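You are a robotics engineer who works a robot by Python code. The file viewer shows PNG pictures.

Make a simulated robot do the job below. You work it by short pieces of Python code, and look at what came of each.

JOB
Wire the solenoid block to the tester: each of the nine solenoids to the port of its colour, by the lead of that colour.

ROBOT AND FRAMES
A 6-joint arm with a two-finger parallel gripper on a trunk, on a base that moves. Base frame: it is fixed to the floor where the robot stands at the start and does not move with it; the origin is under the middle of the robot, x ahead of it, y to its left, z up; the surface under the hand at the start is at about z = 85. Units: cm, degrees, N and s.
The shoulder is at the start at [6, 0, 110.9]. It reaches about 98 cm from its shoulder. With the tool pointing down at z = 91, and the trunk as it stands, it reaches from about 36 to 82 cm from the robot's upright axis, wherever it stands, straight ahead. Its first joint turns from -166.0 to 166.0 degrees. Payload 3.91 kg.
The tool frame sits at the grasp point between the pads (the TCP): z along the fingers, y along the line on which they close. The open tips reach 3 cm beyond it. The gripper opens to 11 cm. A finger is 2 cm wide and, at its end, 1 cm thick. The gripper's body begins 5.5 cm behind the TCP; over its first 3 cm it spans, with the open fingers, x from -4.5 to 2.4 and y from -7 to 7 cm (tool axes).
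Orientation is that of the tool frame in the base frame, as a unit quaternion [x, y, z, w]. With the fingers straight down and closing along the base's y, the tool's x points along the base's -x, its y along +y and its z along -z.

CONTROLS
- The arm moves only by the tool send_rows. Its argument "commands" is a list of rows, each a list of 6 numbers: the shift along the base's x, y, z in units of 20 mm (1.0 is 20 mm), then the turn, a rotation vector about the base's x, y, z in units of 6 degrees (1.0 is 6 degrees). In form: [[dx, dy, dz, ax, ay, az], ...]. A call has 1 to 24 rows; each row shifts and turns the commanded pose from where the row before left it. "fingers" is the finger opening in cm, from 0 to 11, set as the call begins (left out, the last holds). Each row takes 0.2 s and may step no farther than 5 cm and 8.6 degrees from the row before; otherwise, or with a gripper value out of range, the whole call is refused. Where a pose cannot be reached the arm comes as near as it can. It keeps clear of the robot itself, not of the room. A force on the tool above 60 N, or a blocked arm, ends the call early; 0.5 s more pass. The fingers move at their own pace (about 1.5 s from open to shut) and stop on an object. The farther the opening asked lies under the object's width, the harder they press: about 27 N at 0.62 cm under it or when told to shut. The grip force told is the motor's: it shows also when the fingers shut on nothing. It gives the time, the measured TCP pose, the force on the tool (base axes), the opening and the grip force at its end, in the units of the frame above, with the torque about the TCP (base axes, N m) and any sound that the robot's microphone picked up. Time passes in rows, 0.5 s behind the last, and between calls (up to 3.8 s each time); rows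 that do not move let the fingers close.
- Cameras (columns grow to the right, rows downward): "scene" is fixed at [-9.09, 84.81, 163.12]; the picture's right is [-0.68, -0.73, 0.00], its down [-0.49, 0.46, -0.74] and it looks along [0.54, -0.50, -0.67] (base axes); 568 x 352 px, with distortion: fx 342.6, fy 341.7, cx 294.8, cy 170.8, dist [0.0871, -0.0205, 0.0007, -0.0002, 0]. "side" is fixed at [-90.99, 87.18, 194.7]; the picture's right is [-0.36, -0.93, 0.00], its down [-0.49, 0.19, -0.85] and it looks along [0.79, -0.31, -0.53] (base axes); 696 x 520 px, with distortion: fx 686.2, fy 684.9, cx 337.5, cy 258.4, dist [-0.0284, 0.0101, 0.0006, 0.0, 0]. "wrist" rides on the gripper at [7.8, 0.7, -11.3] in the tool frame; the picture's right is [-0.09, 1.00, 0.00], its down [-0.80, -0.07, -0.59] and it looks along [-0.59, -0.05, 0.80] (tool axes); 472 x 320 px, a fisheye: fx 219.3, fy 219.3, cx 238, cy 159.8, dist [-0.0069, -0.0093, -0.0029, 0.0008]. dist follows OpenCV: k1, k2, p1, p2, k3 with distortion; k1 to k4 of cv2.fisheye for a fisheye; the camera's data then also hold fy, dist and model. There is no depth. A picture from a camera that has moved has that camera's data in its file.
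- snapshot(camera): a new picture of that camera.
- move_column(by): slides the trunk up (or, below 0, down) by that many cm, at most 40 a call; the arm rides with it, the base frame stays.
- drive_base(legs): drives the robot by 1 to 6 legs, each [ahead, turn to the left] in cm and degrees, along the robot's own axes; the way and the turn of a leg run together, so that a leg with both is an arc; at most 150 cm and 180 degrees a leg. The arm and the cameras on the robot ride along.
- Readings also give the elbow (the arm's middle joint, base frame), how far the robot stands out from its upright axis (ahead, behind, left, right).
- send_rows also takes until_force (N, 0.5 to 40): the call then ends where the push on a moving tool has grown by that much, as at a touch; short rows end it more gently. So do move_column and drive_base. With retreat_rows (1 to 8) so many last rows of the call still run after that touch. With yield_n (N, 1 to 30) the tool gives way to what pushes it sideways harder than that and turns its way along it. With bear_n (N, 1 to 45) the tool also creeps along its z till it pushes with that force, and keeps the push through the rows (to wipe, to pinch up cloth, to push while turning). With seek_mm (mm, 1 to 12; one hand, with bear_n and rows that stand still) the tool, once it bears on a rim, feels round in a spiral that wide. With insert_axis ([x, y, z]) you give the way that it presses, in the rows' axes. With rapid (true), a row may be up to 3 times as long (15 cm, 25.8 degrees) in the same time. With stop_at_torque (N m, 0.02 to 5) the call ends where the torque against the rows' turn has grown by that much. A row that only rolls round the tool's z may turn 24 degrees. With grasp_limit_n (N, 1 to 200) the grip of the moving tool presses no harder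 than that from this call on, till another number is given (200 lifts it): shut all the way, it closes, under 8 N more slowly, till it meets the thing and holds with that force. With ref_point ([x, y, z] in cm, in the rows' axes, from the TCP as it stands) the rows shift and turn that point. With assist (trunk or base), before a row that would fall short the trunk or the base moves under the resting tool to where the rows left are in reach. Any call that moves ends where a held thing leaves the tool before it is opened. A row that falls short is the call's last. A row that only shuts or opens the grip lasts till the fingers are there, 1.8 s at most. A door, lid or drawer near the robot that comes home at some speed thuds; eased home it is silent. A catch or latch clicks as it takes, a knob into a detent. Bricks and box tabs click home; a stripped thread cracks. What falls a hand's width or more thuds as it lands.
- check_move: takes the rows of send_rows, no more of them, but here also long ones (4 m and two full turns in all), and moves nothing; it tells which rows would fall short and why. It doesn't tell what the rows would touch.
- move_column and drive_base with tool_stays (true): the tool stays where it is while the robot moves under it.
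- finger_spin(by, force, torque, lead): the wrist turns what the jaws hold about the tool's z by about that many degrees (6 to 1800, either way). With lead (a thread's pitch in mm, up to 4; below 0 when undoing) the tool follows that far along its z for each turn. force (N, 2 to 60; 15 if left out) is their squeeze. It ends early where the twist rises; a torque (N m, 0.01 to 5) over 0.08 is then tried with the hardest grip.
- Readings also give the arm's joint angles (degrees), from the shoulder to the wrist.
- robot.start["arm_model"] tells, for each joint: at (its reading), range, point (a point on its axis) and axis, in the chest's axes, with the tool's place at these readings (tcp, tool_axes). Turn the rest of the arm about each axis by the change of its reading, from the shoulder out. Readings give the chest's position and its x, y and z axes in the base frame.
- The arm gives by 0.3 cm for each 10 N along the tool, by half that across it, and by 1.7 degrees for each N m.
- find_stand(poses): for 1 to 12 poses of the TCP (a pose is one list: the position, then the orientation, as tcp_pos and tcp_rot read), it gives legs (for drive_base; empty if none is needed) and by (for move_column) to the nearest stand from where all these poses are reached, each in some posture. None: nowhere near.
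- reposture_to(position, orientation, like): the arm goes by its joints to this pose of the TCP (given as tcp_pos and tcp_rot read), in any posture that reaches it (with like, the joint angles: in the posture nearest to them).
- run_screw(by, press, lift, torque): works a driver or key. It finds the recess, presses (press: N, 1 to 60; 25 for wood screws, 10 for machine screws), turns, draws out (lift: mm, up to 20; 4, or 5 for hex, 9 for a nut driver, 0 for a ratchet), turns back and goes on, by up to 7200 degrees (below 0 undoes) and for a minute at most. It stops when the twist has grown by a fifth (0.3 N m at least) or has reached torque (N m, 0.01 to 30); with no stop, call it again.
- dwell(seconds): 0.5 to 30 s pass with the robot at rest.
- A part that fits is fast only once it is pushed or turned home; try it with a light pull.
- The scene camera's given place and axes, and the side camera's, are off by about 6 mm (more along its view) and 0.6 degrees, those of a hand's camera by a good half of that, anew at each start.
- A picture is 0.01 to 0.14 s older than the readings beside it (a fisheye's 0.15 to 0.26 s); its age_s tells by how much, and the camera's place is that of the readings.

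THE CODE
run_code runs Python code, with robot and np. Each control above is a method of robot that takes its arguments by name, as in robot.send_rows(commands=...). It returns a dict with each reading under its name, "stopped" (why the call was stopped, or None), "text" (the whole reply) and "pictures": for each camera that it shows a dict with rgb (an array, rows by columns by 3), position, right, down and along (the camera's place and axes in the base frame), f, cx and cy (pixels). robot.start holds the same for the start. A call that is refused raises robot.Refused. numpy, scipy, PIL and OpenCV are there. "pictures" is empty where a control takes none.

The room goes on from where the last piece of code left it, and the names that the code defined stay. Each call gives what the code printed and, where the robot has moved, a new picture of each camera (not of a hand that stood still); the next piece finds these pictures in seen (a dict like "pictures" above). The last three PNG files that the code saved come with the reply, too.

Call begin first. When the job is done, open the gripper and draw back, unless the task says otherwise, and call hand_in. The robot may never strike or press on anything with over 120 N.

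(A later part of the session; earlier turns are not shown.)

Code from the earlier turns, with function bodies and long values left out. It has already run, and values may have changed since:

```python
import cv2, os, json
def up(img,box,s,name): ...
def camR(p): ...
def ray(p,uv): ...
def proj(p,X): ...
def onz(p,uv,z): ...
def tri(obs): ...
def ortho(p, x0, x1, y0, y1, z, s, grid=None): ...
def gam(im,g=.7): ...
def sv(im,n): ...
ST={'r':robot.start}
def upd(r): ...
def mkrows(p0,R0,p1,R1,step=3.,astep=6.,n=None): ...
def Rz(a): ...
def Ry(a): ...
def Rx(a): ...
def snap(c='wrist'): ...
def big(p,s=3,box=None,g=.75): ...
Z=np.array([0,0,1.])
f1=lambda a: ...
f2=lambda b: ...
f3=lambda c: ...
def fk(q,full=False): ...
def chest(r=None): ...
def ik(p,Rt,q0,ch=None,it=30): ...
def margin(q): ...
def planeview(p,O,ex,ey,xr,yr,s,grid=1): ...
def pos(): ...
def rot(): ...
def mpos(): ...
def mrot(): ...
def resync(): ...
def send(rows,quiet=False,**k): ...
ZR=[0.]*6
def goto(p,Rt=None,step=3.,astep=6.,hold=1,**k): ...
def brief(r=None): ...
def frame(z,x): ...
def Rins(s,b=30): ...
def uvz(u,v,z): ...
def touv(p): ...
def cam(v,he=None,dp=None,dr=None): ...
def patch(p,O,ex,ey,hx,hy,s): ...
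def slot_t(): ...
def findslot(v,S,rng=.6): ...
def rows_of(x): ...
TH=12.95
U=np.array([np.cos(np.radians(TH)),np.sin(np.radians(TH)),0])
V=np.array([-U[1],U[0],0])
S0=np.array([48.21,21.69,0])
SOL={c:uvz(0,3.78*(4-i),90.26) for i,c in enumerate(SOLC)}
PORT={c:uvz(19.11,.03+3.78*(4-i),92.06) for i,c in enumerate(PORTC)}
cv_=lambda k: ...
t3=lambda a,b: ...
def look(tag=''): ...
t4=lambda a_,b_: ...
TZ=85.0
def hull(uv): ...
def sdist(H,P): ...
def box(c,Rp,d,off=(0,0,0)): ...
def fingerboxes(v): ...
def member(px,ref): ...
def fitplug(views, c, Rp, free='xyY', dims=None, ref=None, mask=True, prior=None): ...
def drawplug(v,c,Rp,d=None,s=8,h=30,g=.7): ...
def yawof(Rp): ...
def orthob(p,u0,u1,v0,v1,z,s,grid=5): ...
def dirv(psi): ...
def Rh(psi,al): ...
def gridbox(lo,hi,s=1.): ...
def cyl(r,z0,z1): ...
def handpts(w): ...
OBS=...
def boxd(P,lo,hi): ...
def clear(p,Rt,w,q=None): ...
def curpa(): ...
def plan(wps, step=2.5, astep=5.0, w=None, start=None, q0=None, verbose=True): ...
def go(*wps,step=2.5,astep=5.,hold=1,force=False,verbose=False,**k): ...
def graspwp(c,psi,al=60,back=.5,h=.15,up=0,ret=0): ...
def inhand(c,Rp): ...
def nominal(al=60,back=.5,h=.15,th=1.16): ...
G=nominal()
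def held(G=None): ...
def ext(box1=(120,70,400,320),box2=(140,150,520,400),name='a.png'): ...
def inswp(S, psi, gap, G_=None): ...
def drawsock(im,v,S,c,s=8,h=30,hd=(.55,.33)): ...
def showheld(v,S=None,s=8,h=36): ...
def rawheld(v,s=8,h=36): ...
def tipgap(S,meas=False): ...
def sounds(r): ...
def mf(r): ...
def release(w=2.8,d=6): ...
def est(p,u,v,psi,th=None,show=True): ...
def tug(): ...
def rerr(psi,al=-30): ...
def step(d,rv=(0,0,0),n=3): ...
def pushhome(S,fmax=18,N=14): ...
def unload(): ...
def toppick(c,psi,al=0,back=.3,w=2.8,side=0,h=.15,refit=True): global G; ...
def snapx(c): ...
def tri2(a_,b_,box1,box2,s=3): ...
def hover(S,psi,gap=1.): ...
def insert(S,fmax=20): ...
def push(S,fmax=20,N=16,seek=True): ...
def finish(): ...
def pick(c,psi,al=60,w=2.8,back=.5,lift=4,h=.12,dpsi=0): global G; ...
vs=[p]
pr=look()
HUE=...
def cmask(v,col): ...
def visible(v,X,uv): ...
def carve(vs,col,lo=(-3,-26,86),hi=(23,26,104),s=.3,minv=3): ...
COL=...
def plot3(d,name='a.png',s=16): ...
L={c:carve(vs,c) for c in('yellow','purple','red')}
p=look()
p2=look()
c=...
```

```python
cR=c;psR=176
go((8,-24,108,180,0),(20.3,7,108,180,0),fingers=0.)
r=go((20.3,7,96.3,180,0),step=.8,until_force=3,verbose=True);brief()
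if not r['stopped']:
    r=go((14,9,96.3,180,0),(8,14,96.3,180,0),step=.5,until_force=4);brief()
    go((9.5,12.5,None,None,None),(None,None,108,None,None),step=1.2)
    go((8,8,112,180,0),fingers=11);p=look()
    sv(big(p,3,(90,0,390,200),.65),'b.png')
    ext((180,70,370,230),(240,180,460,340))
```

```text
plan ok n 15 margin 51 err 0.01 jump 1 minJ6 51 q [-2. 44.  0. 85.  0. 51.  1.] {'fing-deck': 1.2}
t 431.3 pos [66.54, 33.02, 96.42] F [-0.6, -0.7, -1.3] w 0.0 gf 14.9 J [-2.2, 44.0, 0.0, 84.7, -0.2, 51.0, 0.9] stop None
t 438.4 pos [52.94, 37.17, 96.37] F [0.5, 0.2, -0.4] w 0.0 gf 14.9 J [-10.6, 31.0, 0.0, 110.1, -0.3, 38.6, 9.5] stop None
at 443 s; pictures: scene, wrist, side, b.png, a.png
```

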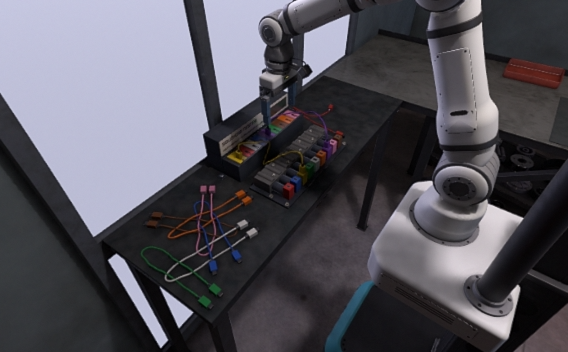

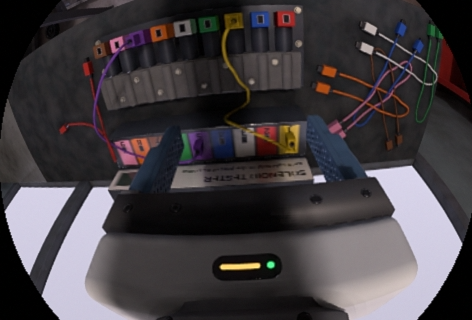

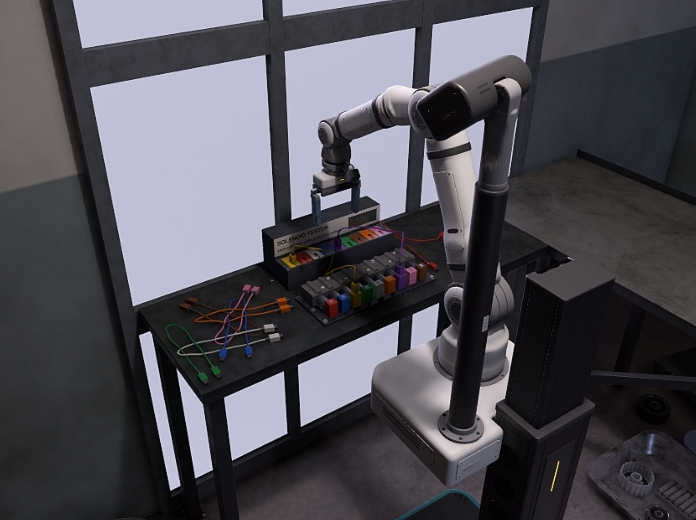

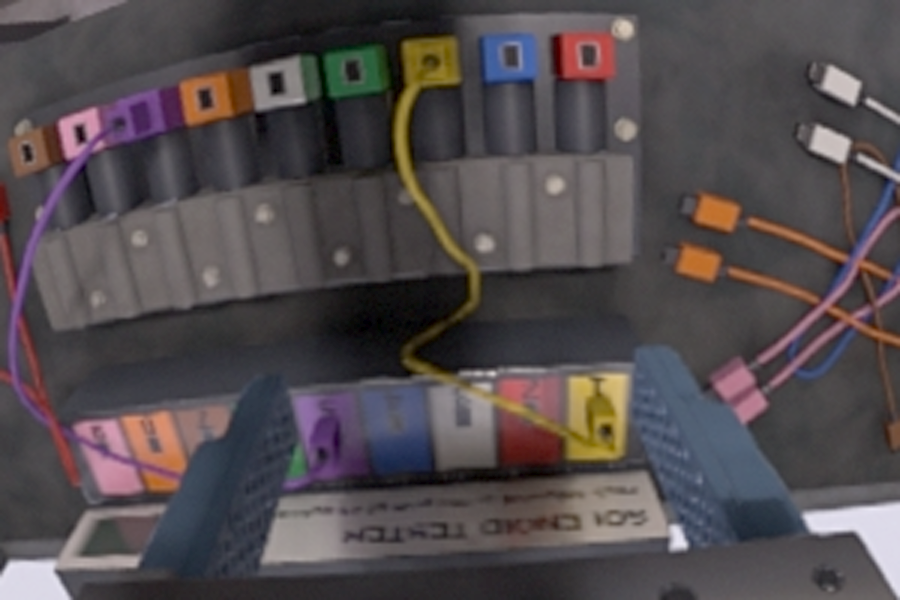

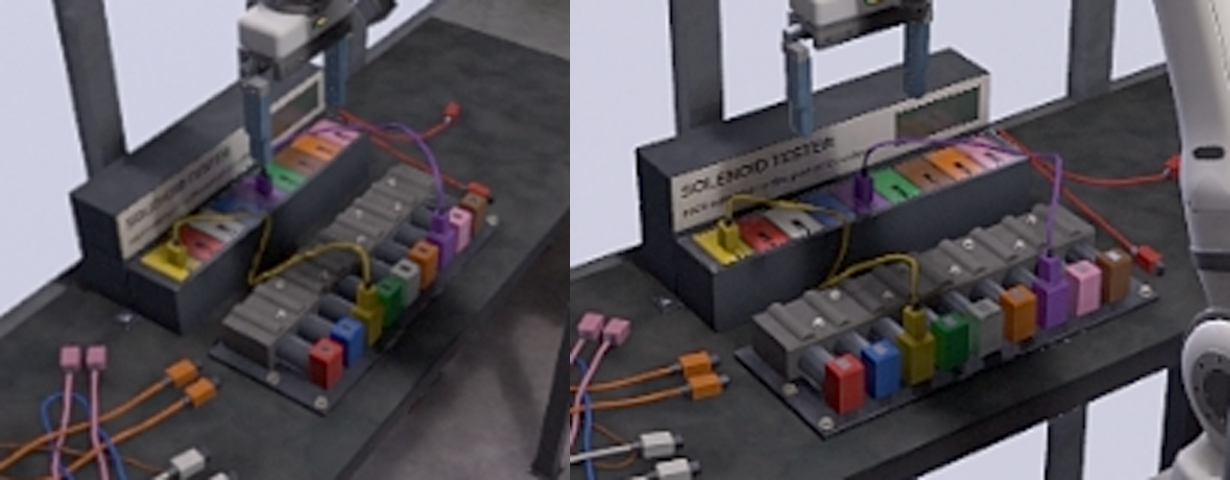

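```python
PD=np.array([2.6,1.66,1.25])
def nominal(al=60,back=.5,h=.15,thin=False):
    th=1.62 if thin else 1.24
    wp=graspwp(uvz(0,0,0),0,al,back,h);Rt=Rh(0,al)
    return Rt.inv().apply(uvz(0,0,TZ+th/2)-uvz(*wp[:3])),Rt.inv()*Rz(TH)*Rx(90*thin)
def est(p,u,v,psi,thin=None):
    best=None
    for t in([False,True] if thin is None else [thin]):
        c,Rp,d,e=fitplug(p if isinstance(p,list) else [p],uvz(u,v,TZ+(.81 if t else .62)),Rz(TH+psi)*Rx(90*t),'xyY',prior=[1,1,.15]);y=psi+(yawof(Rp)-psi+180)%360-180
        print('plug thin' if t else 'plug flat',touv(c),round(y,1),round(e,3))
        if best is None or e<best[0]: best=(e,c,y,t)
    return best[1:]
def pick(c,psi,al=60,w=None,back=.5,lift=4,h=.12,dpsi=0,thin=False):
    global G
    ph=psi+dpsi;w=w or (2.5 if thin else 2.8)+abs(dpsi)*.03;R0=Rz(TH+psi)*Rx(90*thin)
    go(graspwp(c,ph,al,back,up=3.8),fingers=4.2,hold=2)
    p=look();c1,Rp,d,e=fitplug([p],c,R0,'xy');print('refit',touv(c1)-touv(c),round(e,3))
    i0=drawplug(p,c1,Rp,s=5,h=28)
    if np.linalg.norm(c1-c)>.6: sv(i0,'c.png');raise RuntimeError('plug not where expected')
    c=c1
    go(graspwp(c,ph,al,back,up=2.5),fingers=w,hold=3)
    r=go(graspwp(c,ph,al,back,h),step=.4,until_force=4)
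    G=nominal(al,back,h,thin);p1=look()
    if r['stopped']: sv(np.hstack([i0,showheld(p1,s=5,h=28)]),'c.png');brief();raise RuntimeError('touched')
    r=send([ZR]*3,fingers=0)
    goto(pos()+lift*Z,step=1);print('held w',ST['r']['width'],ST['r']['grasp_force']);p3=look()
    sv(np.hstack([i0,showheld(p1,s=5,h=28),showheld(p3,s=5,h=28),rawheld(p3,s=5,h=28)]),'c.png')
    if abs(ST['r']['width']-(1.15 if thin else 1.5))>.17: raise RuntimeError('odd width')
go((4,-23,110,180,0),fingers=4.2)
for al in(45,42,38): plan([graspwp(cR,psR,al,up=10),graspwp(cR,psR,al)],w=2.5)
go(graspwp(cR,psR,40,up=10))
pick(cR,psR,40,thin=True)
```

```text
PLAN BAD n 14 margin 18 err 0.00 jump 4 minJ6 63 q [ 24.  64.   0.  69. -15.  90. -16.] {'fing-bench': 0.2, 'body-block': -0.0, 'fing-plate': 0.2}
plan ok n 13 margin 21 err 0.00 jump 4 minJ6 63 q [ 25.  62.   0.  72. -15.  86. -16.] {'fing-bench': 0.2, 'body-block': 0.3, 'fing-plate': 0.2}
plan ok n 12 margin 26 err 0.00 jump 4 minJ6 63 q [ 25.  60.   0.  75. -14.  81. -16.] {'fing-bench': 0.2, 'body-block': 0.8, 'fing-plate': 0.2}
refit [-0.03 -0.13  0.  ] 0.137
held w 1.21 26.9
at 455 s; pictures: scene, wrist, side, c.png
```

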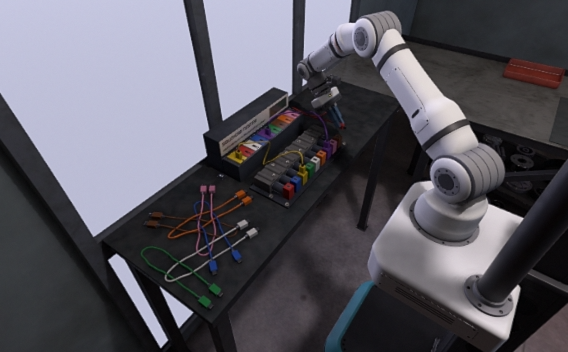

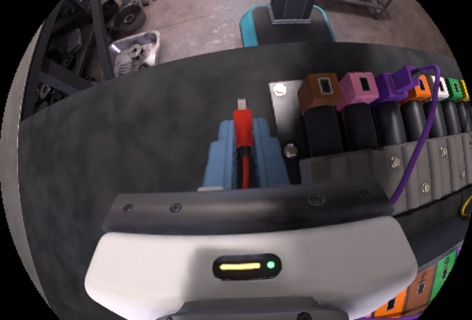

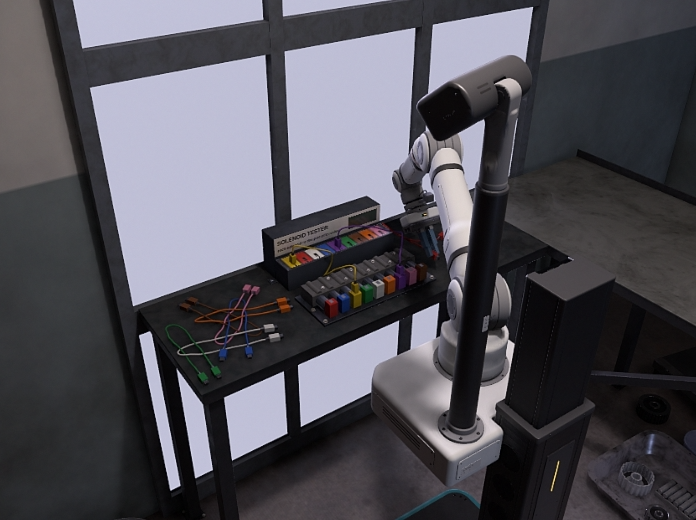

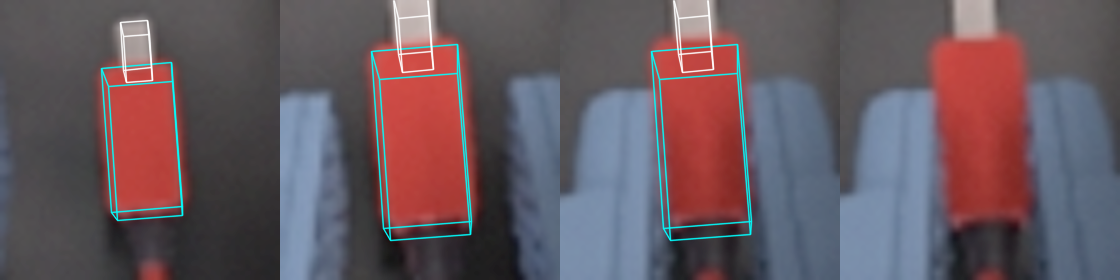

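```python
PD=np.array([2.6,1.64,1.3])
r=go((0,-30,91,200,30),(6,-40,90,235,30),(18,-43,91,260,20),(24,-40,97,270,10),step=1.,until_force=4,verbose=True);brief()
ext((240,50,400,170),(320,170,500,300))
```

```text
PLAN BAD n 44 margin -5 err 0.81 jump 13 minJ6 53 q [  32.   87.    0.   -3.   -8.   90. -123.] {}
Traceback (most recent call last):
  File "code55", line 3, in <module>
    r=go((0,-30,91,200,30),(6,-40,90,235,30),(18,-43,91,260,20),(24,-40,97,270,10),step=1.,until_force=4,verbose=True);brief()
  File "code19", line 46, in go
    if not(ok or force): raise RuntimeError('bad plan')
                         ^^^^^^^^^^^^^^^^^^^^^^^^^^^^^^
RuntimeError: bad plan
at 455 s; pictures: none, as the robot has not moved
```

```python
r=go((0,-30,91,200,30),(6,-40,90,235,20),(18,-41,91,265,15),(21,-38,97,275,15),step=1.,until_force=4,verbose=True);brief()
ext((240,50,400,170),(320,170,500,300))
```

```text
plan ok n 43 margin 31 err 0.01 jump 4 minJ6 51 q [  31.   62.    0.   49.  -14.   61. -121.] {}
t 471.6 pos [77.34, -10.76, 97.05] F [-0.2, -0.2, 0.0] w 1.21 gf 27.1 J [30.7, 62.3, 0.0, 48.0, -13.5, 61.2, -121.1] stop None
at 472 s; pictures: scene, wrist, side, a.png
```

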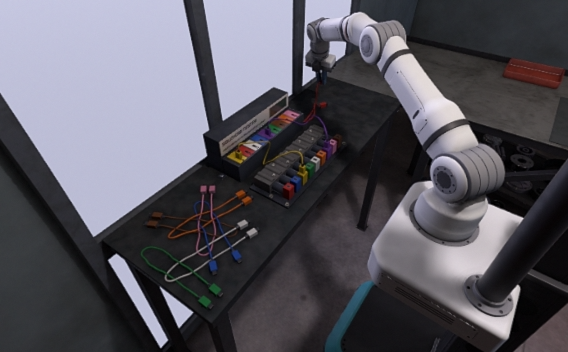

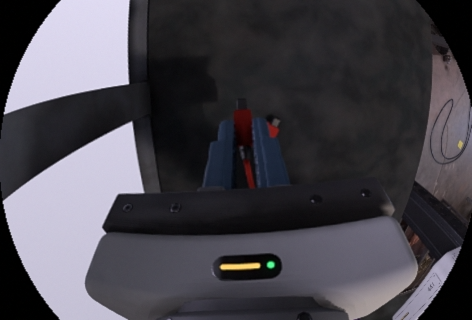

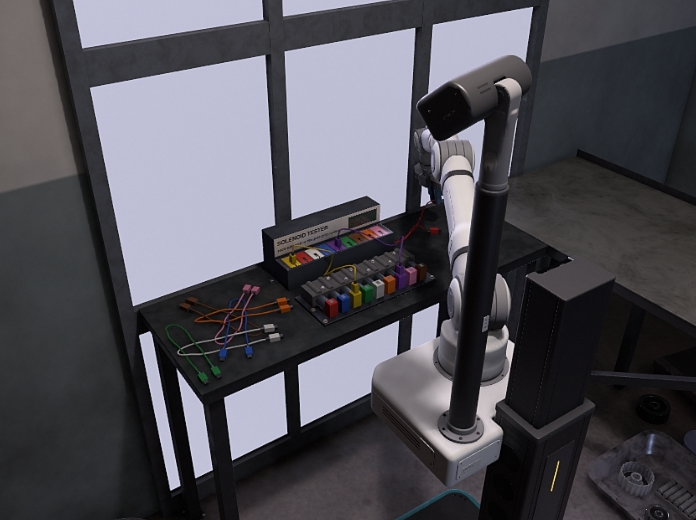

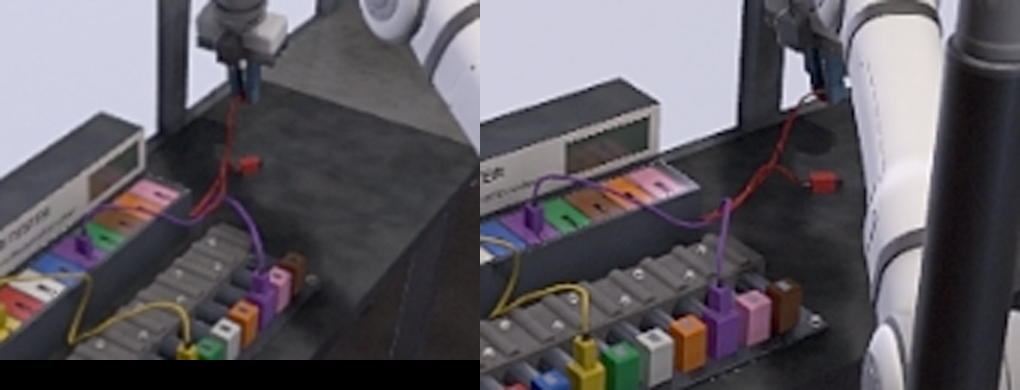

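```python
r=go((19,-30,106,250,10),(15,-20,114,220,0),step=1.,until_force=3,verbose=True);brief()
ext((240,30,400,170),(320,140,500,300))
```

```text
plan ok n 27 margin 42 err 0.01 jump 2 minJ6 62 q [ 23.  34.   0.  73.   0.  73. -65.] {}
t 482.8 pos [67.36, 5.45, 114.1] F [-0.4, -0.8, -0.2] w 1.21 gf 26.9 J [23.4, 34.4, 0.0, 72.7, 0.2, 73.0, -65.0] stop None
at 483 s; pictures: scene, wrist, side, a.png
```

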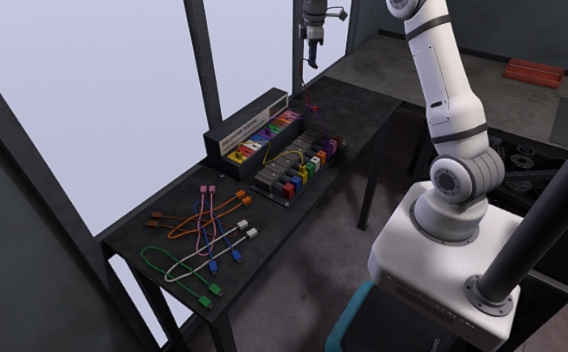

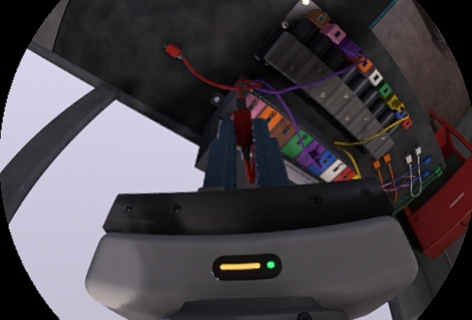

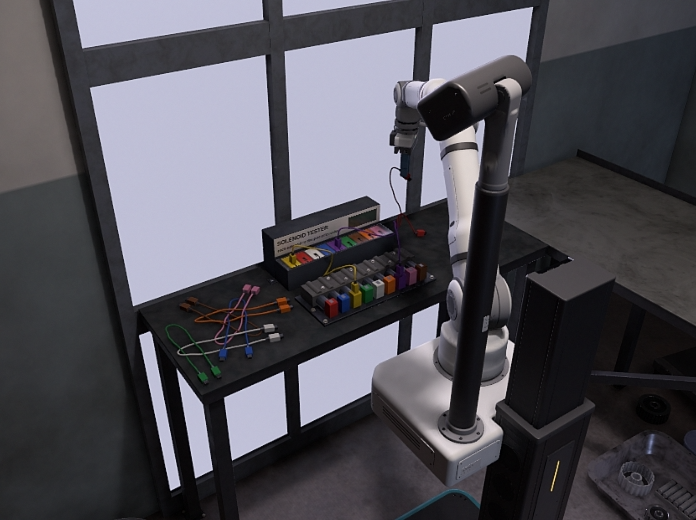

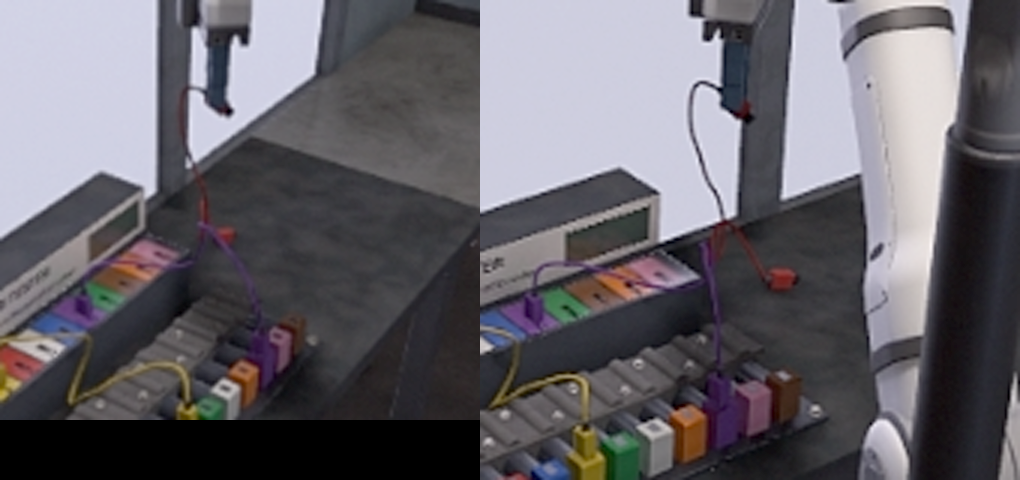

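```python
ims=[]
for wp in((14,-17,122,200,-10),(12,-14,130,190,-20),(10,-12,138,180,-30)):
    r=go(wp,step=.7,until_force=3);print(r['wrist_force'],r['stopped'])
    ims.append(big(snap('side'),3,(320,100,450,300),.7))
    if r['stopped']: break
sv(np.hstack(ims),'a.png')
```

```text
[0.3, -0.8, -0.4] None
[0.4, 0.3, -0.7] None
STOP: stopped in row 12: the force on the tool changed by as much as was asked; the commanded pose now lies on the row's line, as far along as the tool got
[-0.8, 0.8, -2.2] stopped in row 12: the force on the tool changed by as much as was asked; the commanded pose now lies on the row's line, as far along as the tool got
at 496 s; pictures: scene, wrist, side, a.png
```

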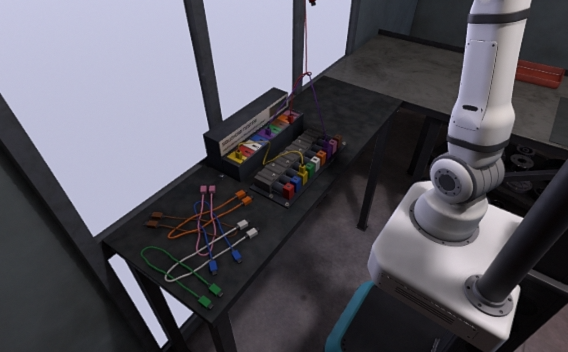

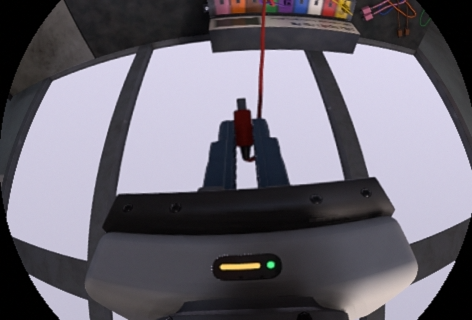

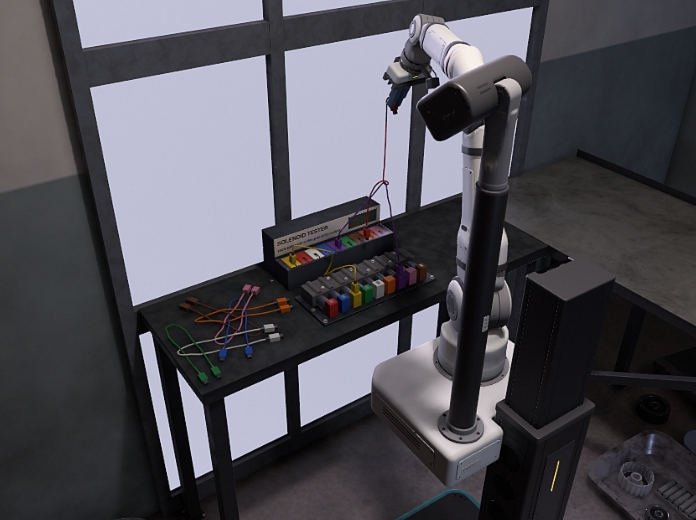

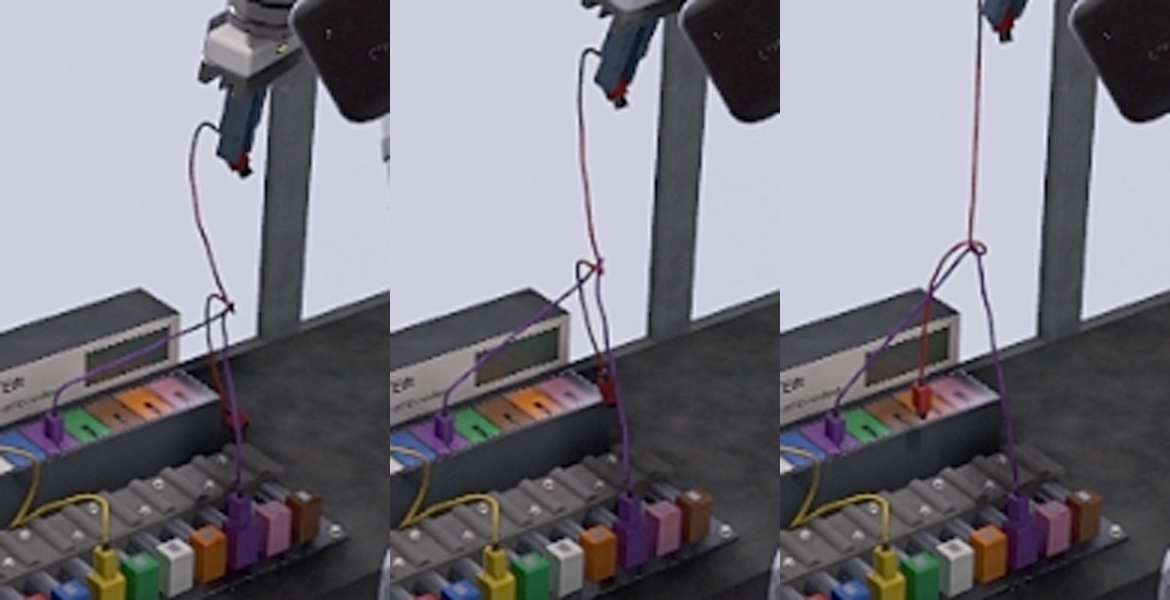

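```python
i0=big(snap('side'),10,(360,160,410,220),.8);i1=big(snap('scene'),10,(280,50,330,110),.6)
print(touv(pos()))
go((13,-13,128,180,-10),(13,-14,120,180,5),step=1.);p=look()
i2=big(snap('side'),10,(365,175,415,235),.8);i3=big(snap('scene'),10,(280,60,330,120),.6)
sv(np.vstack([np.hstack([i0,i1]),np.hstack([i2,i3])]),'a.png');sv(big(p,6,(170,20,320,150),.65),'b.png')
```

```text
[ 10.43 -12.27 136.79]
at 500 s; pictures: scene, wrist, side, a.png, b.png
```

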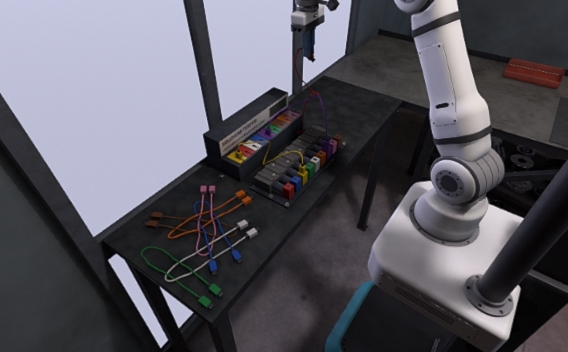

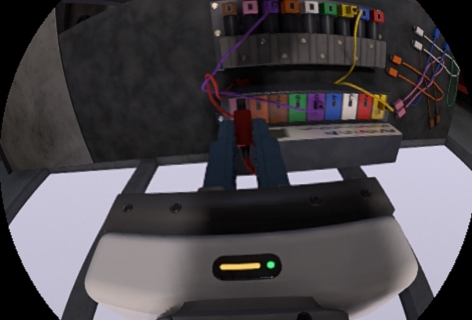

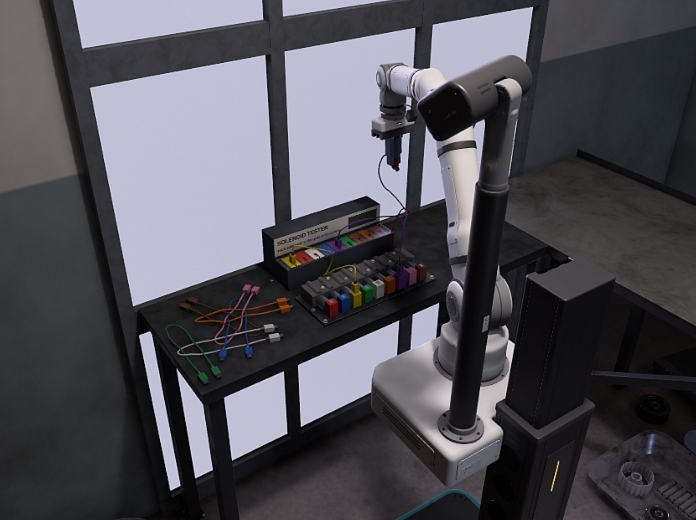

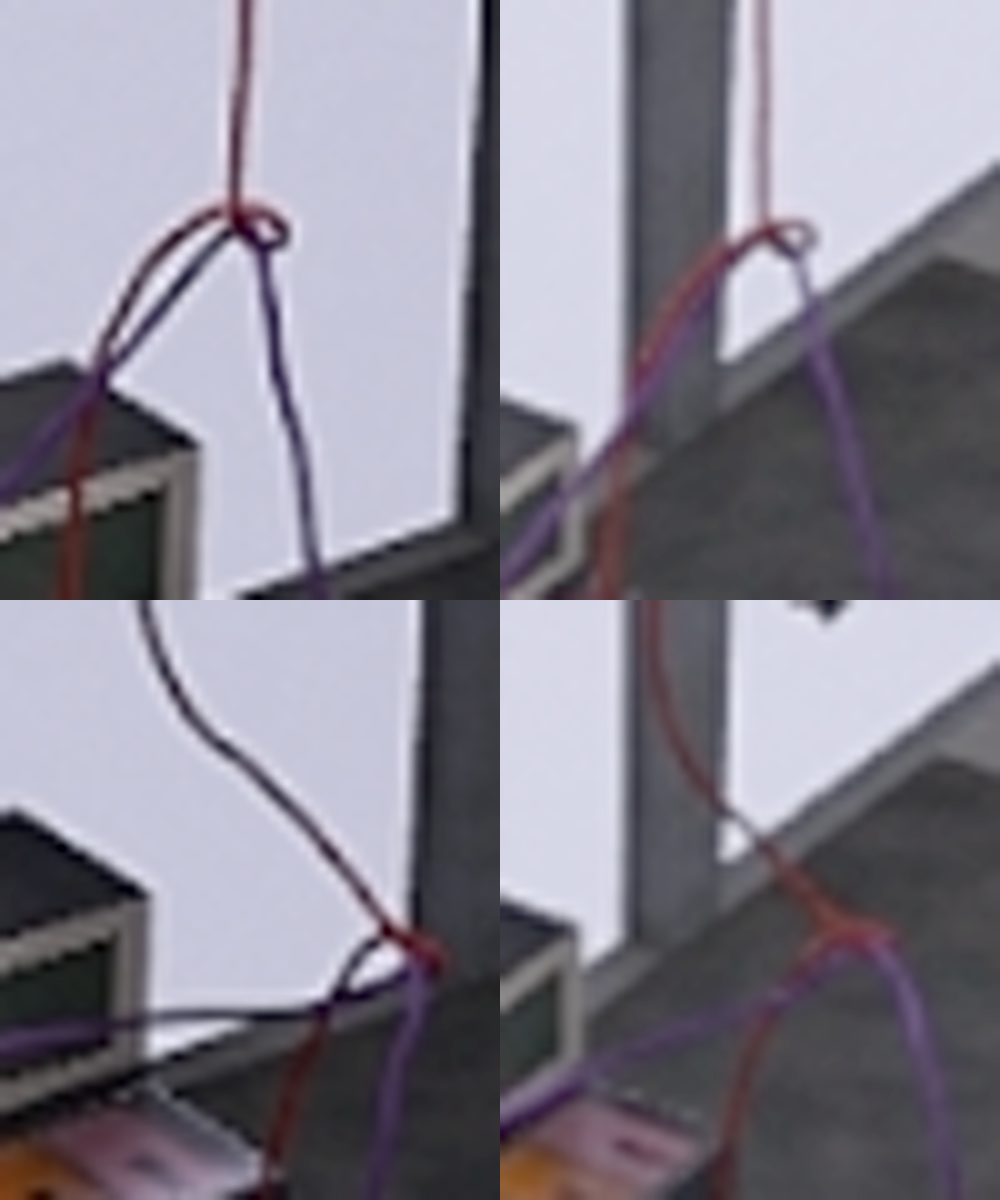

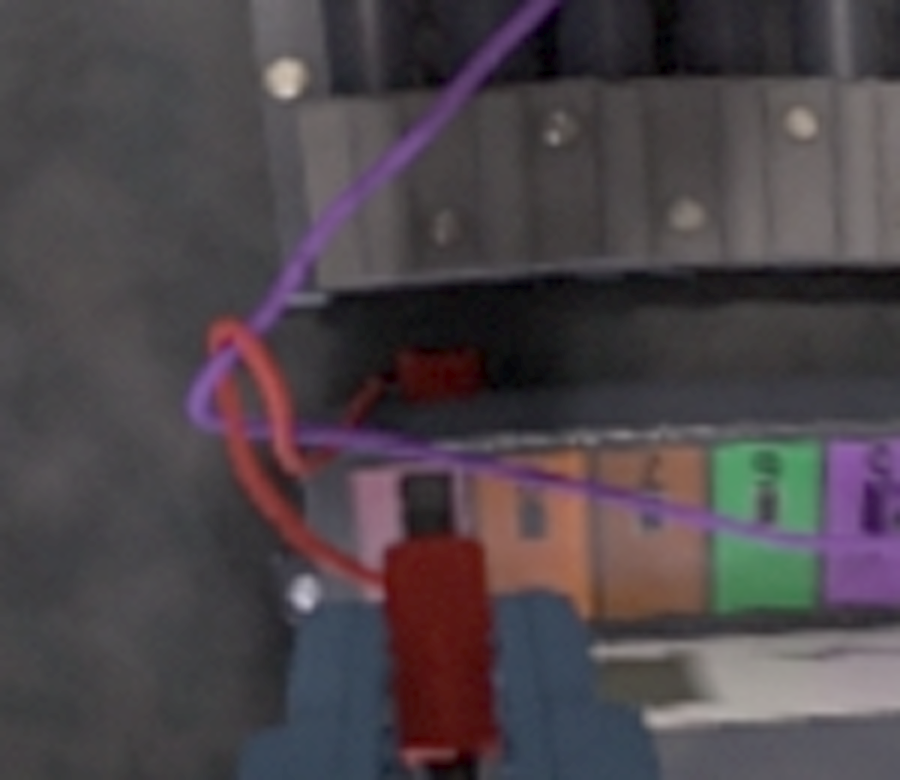

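```python
ims=[]
for wp in((13,-17,129,190,0),(13,-28,122,220,10),(14,-37,108,245,20),(15,-43,95,260,30)):
    r=go(wp,step=.8,until_force=3);print(r['wrist_force'],r['stopped'])
    ims.append(np.vstack([big(snap('side'),3,(340,150,460,290),.7),big(snap('scene'),3,(250,50,370,160),.6)]))
    if r['stopped']: break
sv(np.hstack(ims),'a.png')
```

```text
[-0.1, -0.2, -1.0] None
[-0.5, 0.2, -0.3] None
[-0.2, -0.1, 0.2] None
[-1.0, 0.1, 0.7] None
at 525 s; pictures: scene, wrist, side, a.png
```

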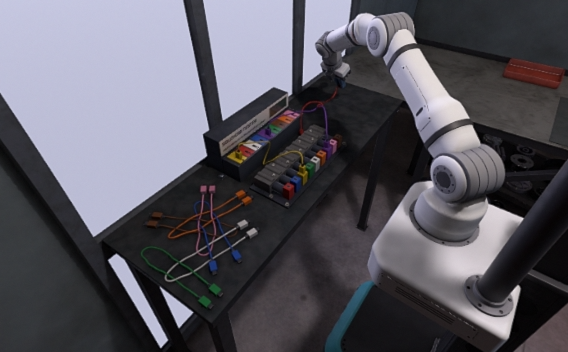

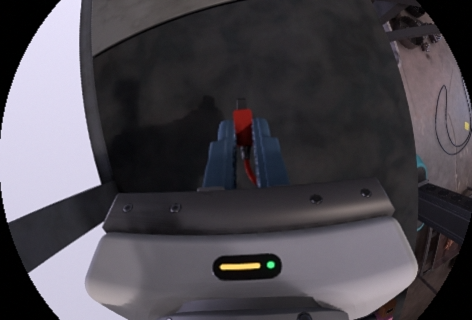

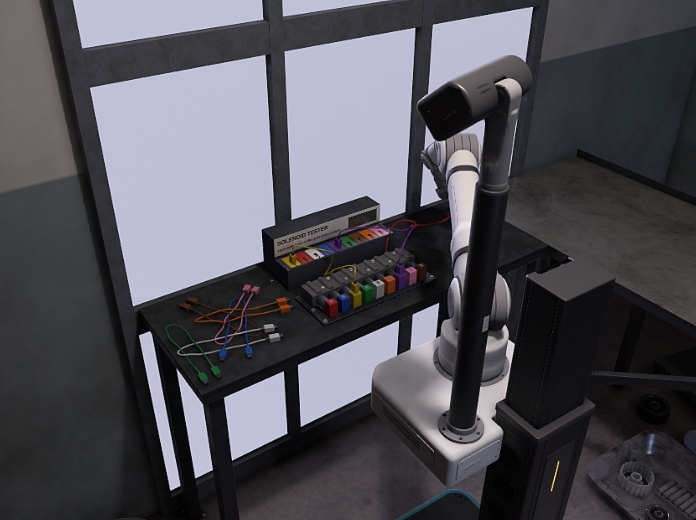

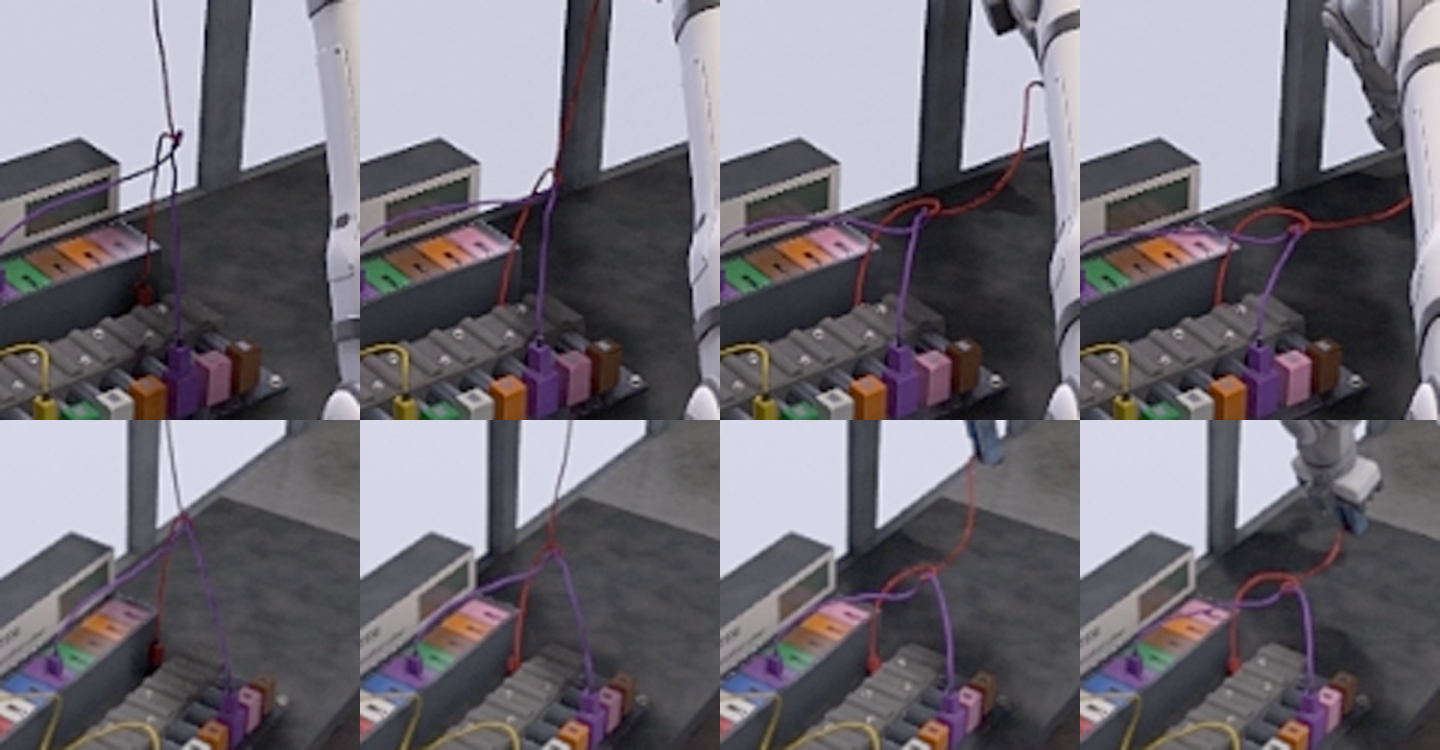

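```python
ims=[]
for wp in((13,-48,94,260,30),(11,-53,94,260,30),(8,-58,94,260,30),(4,-62,95,260,30)):
    r=go(wp,step=.6,until_force=3);print(r['wrist_force'],r['stopped'])
    ims.append(np.vstack([big(snap('side'),3,(340,180,460,290),.7),big(snap('scene'),3,(250,60,370,160),.6)]))
    if r['stopped']: break
sv(np.hstack(ims),'a.png');print(touv(pos()))
```

```text
STOP: stopped in row 11: the force on the tool changed by as much as was asked; the commanded pose now lies on the row's line, as far along as the tool got
[-1.0, 1.7, 0.4] stopped in row 11: the force on the tool changed by as much as was asked; the commanded pose now lies on the row's line, as far along as the tool got
[ 13.16 -47.64  94.12]
at 528 s; pictures: scene, wrist, side, a.png
```

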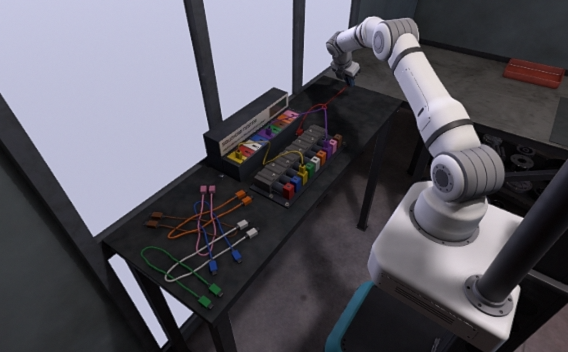

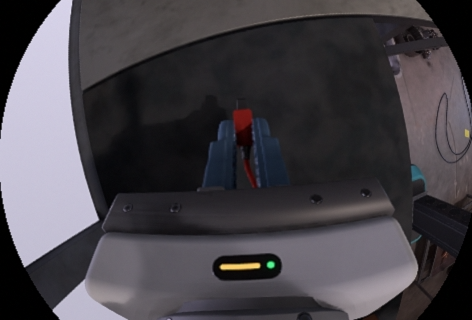

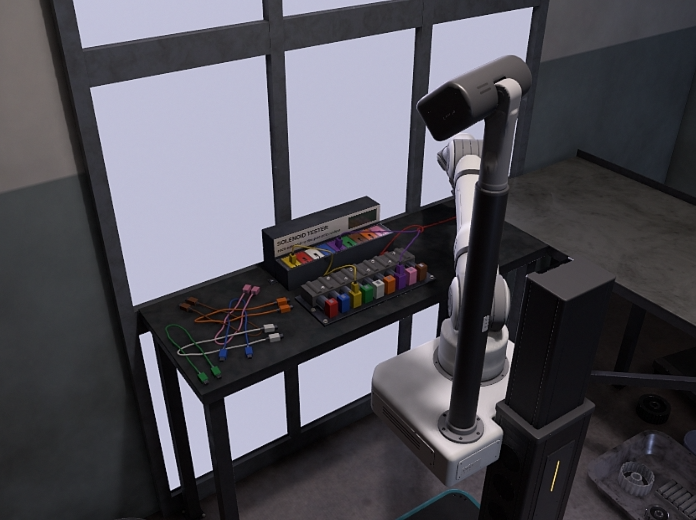

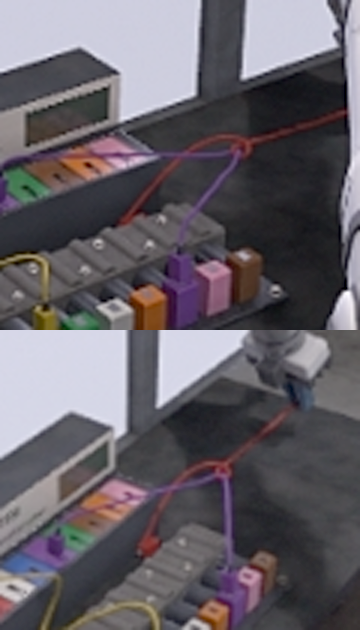

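```python
def place(u,v,psi,al,w=2.8):
    c=uvz(u,v,0)
    go(graspwp(c,psi,al,up=2),step=1);r=go(graspwp(c,psi,al,h=.12),step=.3,until_force=3)
    send([ZR]*3,fingers=w);goto(pos()+7*Z,step=1.2)
place(14,-43,262,40)
go((15,-36,108,200,0),(16,-20,106,180,0),fingers=11);pa=look()
go((8,-20,104,180,-25));pb=look()
go((13,-24,104,270,-25));pc=look()
sv(np.vstack([np.hstack([big(pa,4,(150,0,330,150),.6),big(pb,4,(150,0,330,150),.6)]),np.hstack([big(pc,4,(150,0,330,150),.6),big(snap('side'),8,(350,205,440,280),.6)])]),'a.png')
```

```text
at 546 s; pictures: scene, wrist, side, a.png
```

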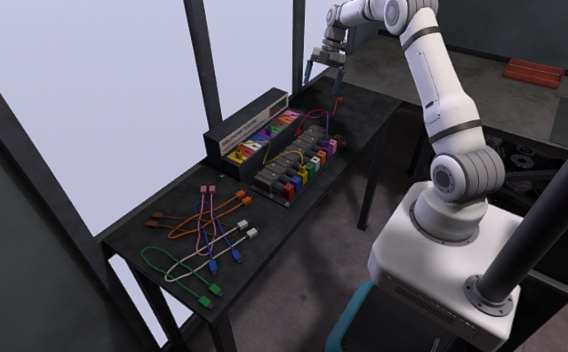

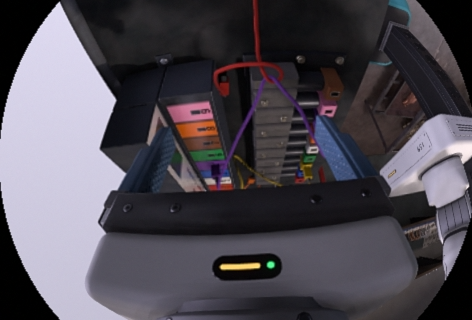

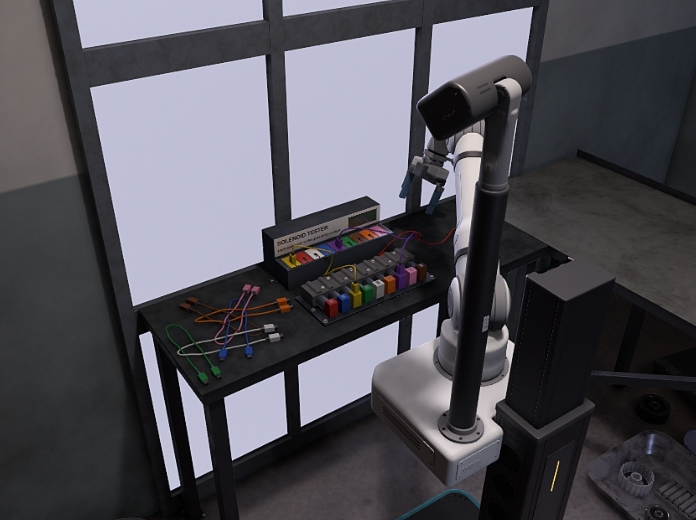

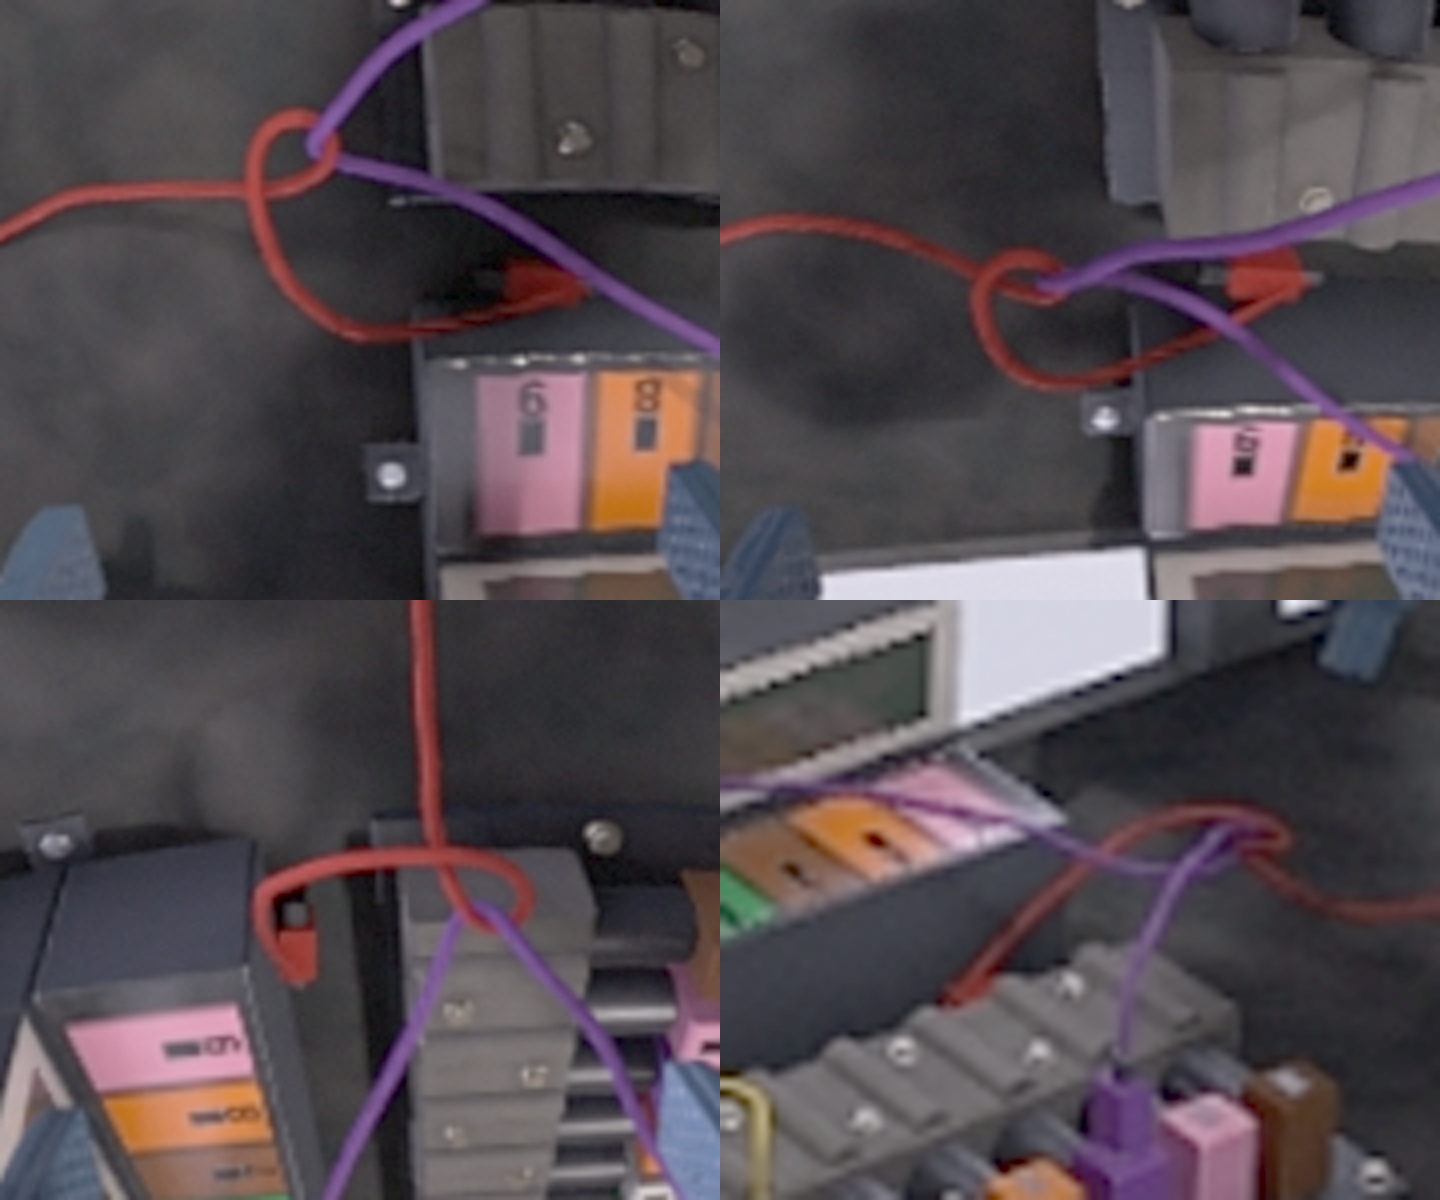

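```python
def pathtri(va,pts,others,col,zr=(85,105)):
    out=[]
    dts=[cv2.distanceTransform((~cmask(v,col)).astype(np.uint8),cv2.DIST_L2,3)-cv2.distanceTransform(cmask(v,col).astype(np.uint8),cv2.DIST_L2,3) for v in others]
    from scipy.ndimage import map_coordinates
    for uv in pts:
        zs=np.arange(zr[0],zr[1],.05);X=np.array([onz(va,uv,z)[0] for z in zs]);c=0
        for v,dt in zip(others,dts): q=proj(v,X);c=c+map_coordinates(dt,[q[:,1],q[:,0]],order=1,cval=50)
        i=c.argmin();out.append(touv(X[i]));print(out[-1],round(c[i],1))
    return np.array(out)
f=lambda a_,b_:(150+a_/4-.375,b_/4-.375)
Pt=pathtri(pa,[f(*q) for q in[(100,192),(220,189),(300,178),(300,118),(257,160),(262,240),(290,295),(345,333),(400,333),(470,315)]],[pb,pc],'red')
```

```text
[ 10.43 -28.09  89.  ] 3.8
[ 10.91 -24.07  89.75] -6.0
[ 10.77 -21.52  90.7 ] -6.0
[  8.82 -21.16  93.35] -5.7
[  9.88 -22.46  92.95] -6.8
[ 12.2  -22.61  92.85] -6.0
[ 14.04 -22.08  92.3 ] -5.0
[ 15.68 -20.65  91.25] -4.2
[ 16.18 -18.95  90.05] -4.2
[ 15.99 -16.58  89.1 ] -5.9
at 546 s; pictures: none, as the robot has not moved
```

```python
go((13.7,-22.2,106,205,0),fingers=2.6)
r=go((13.7,-22.2,94.6,205,0),step=.6,until_force=3,verbose=True);p=look();i0=big(p,4,(180,70,310,190),.6)
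r=send([ZR]*3,fingers=0,grasp_limit_n=15);brief()
ims=[]
for wp in((13.5,-23,103,200,0),(11,-28,104,140,0),(4,-28,103,80,0),(0,-24,102,40,0)):
    r=go(wp,step=.6,astep=4,until_force=3);print(r['wrist_force'],r['stopped'],r['width'])
    ims.append(np.vstack([big(snap('side'),3,(340,180,460,290),.7),big(snap('scene'),3,(250,60,370,160),.6)]))
    if r['stopped']: break
sv(np.hstack(ims),'a.png');sv(i0,'b.png')
```

```text
plan ok n 19 margin 53 err 0.00 jump 1 minJ6 50 q [ 26.  46.   0.  85.  -0.  50. -52.] {}
t 556.1 pos [66.51, 3.12, 94.49] F [0.3, 0.5, -0.7] w 0.33 gf 15.8 J [25.7, 45.8, 0.0, 84.7, -0.1, 49.8, -52.0] stop None
   > mean force: [-0.02, 0.13, -0.05]
[0.1, -0.2, -1.0] None 0.33
[-0.7, 0.3, -1.0] None 0.33
[1.5, 1.6, -1.0] None 0.33
[0.1, 0.2, 0.3] None 0.32
at 572 s; pictures: scene, wrist, side, a.png, b.png
```

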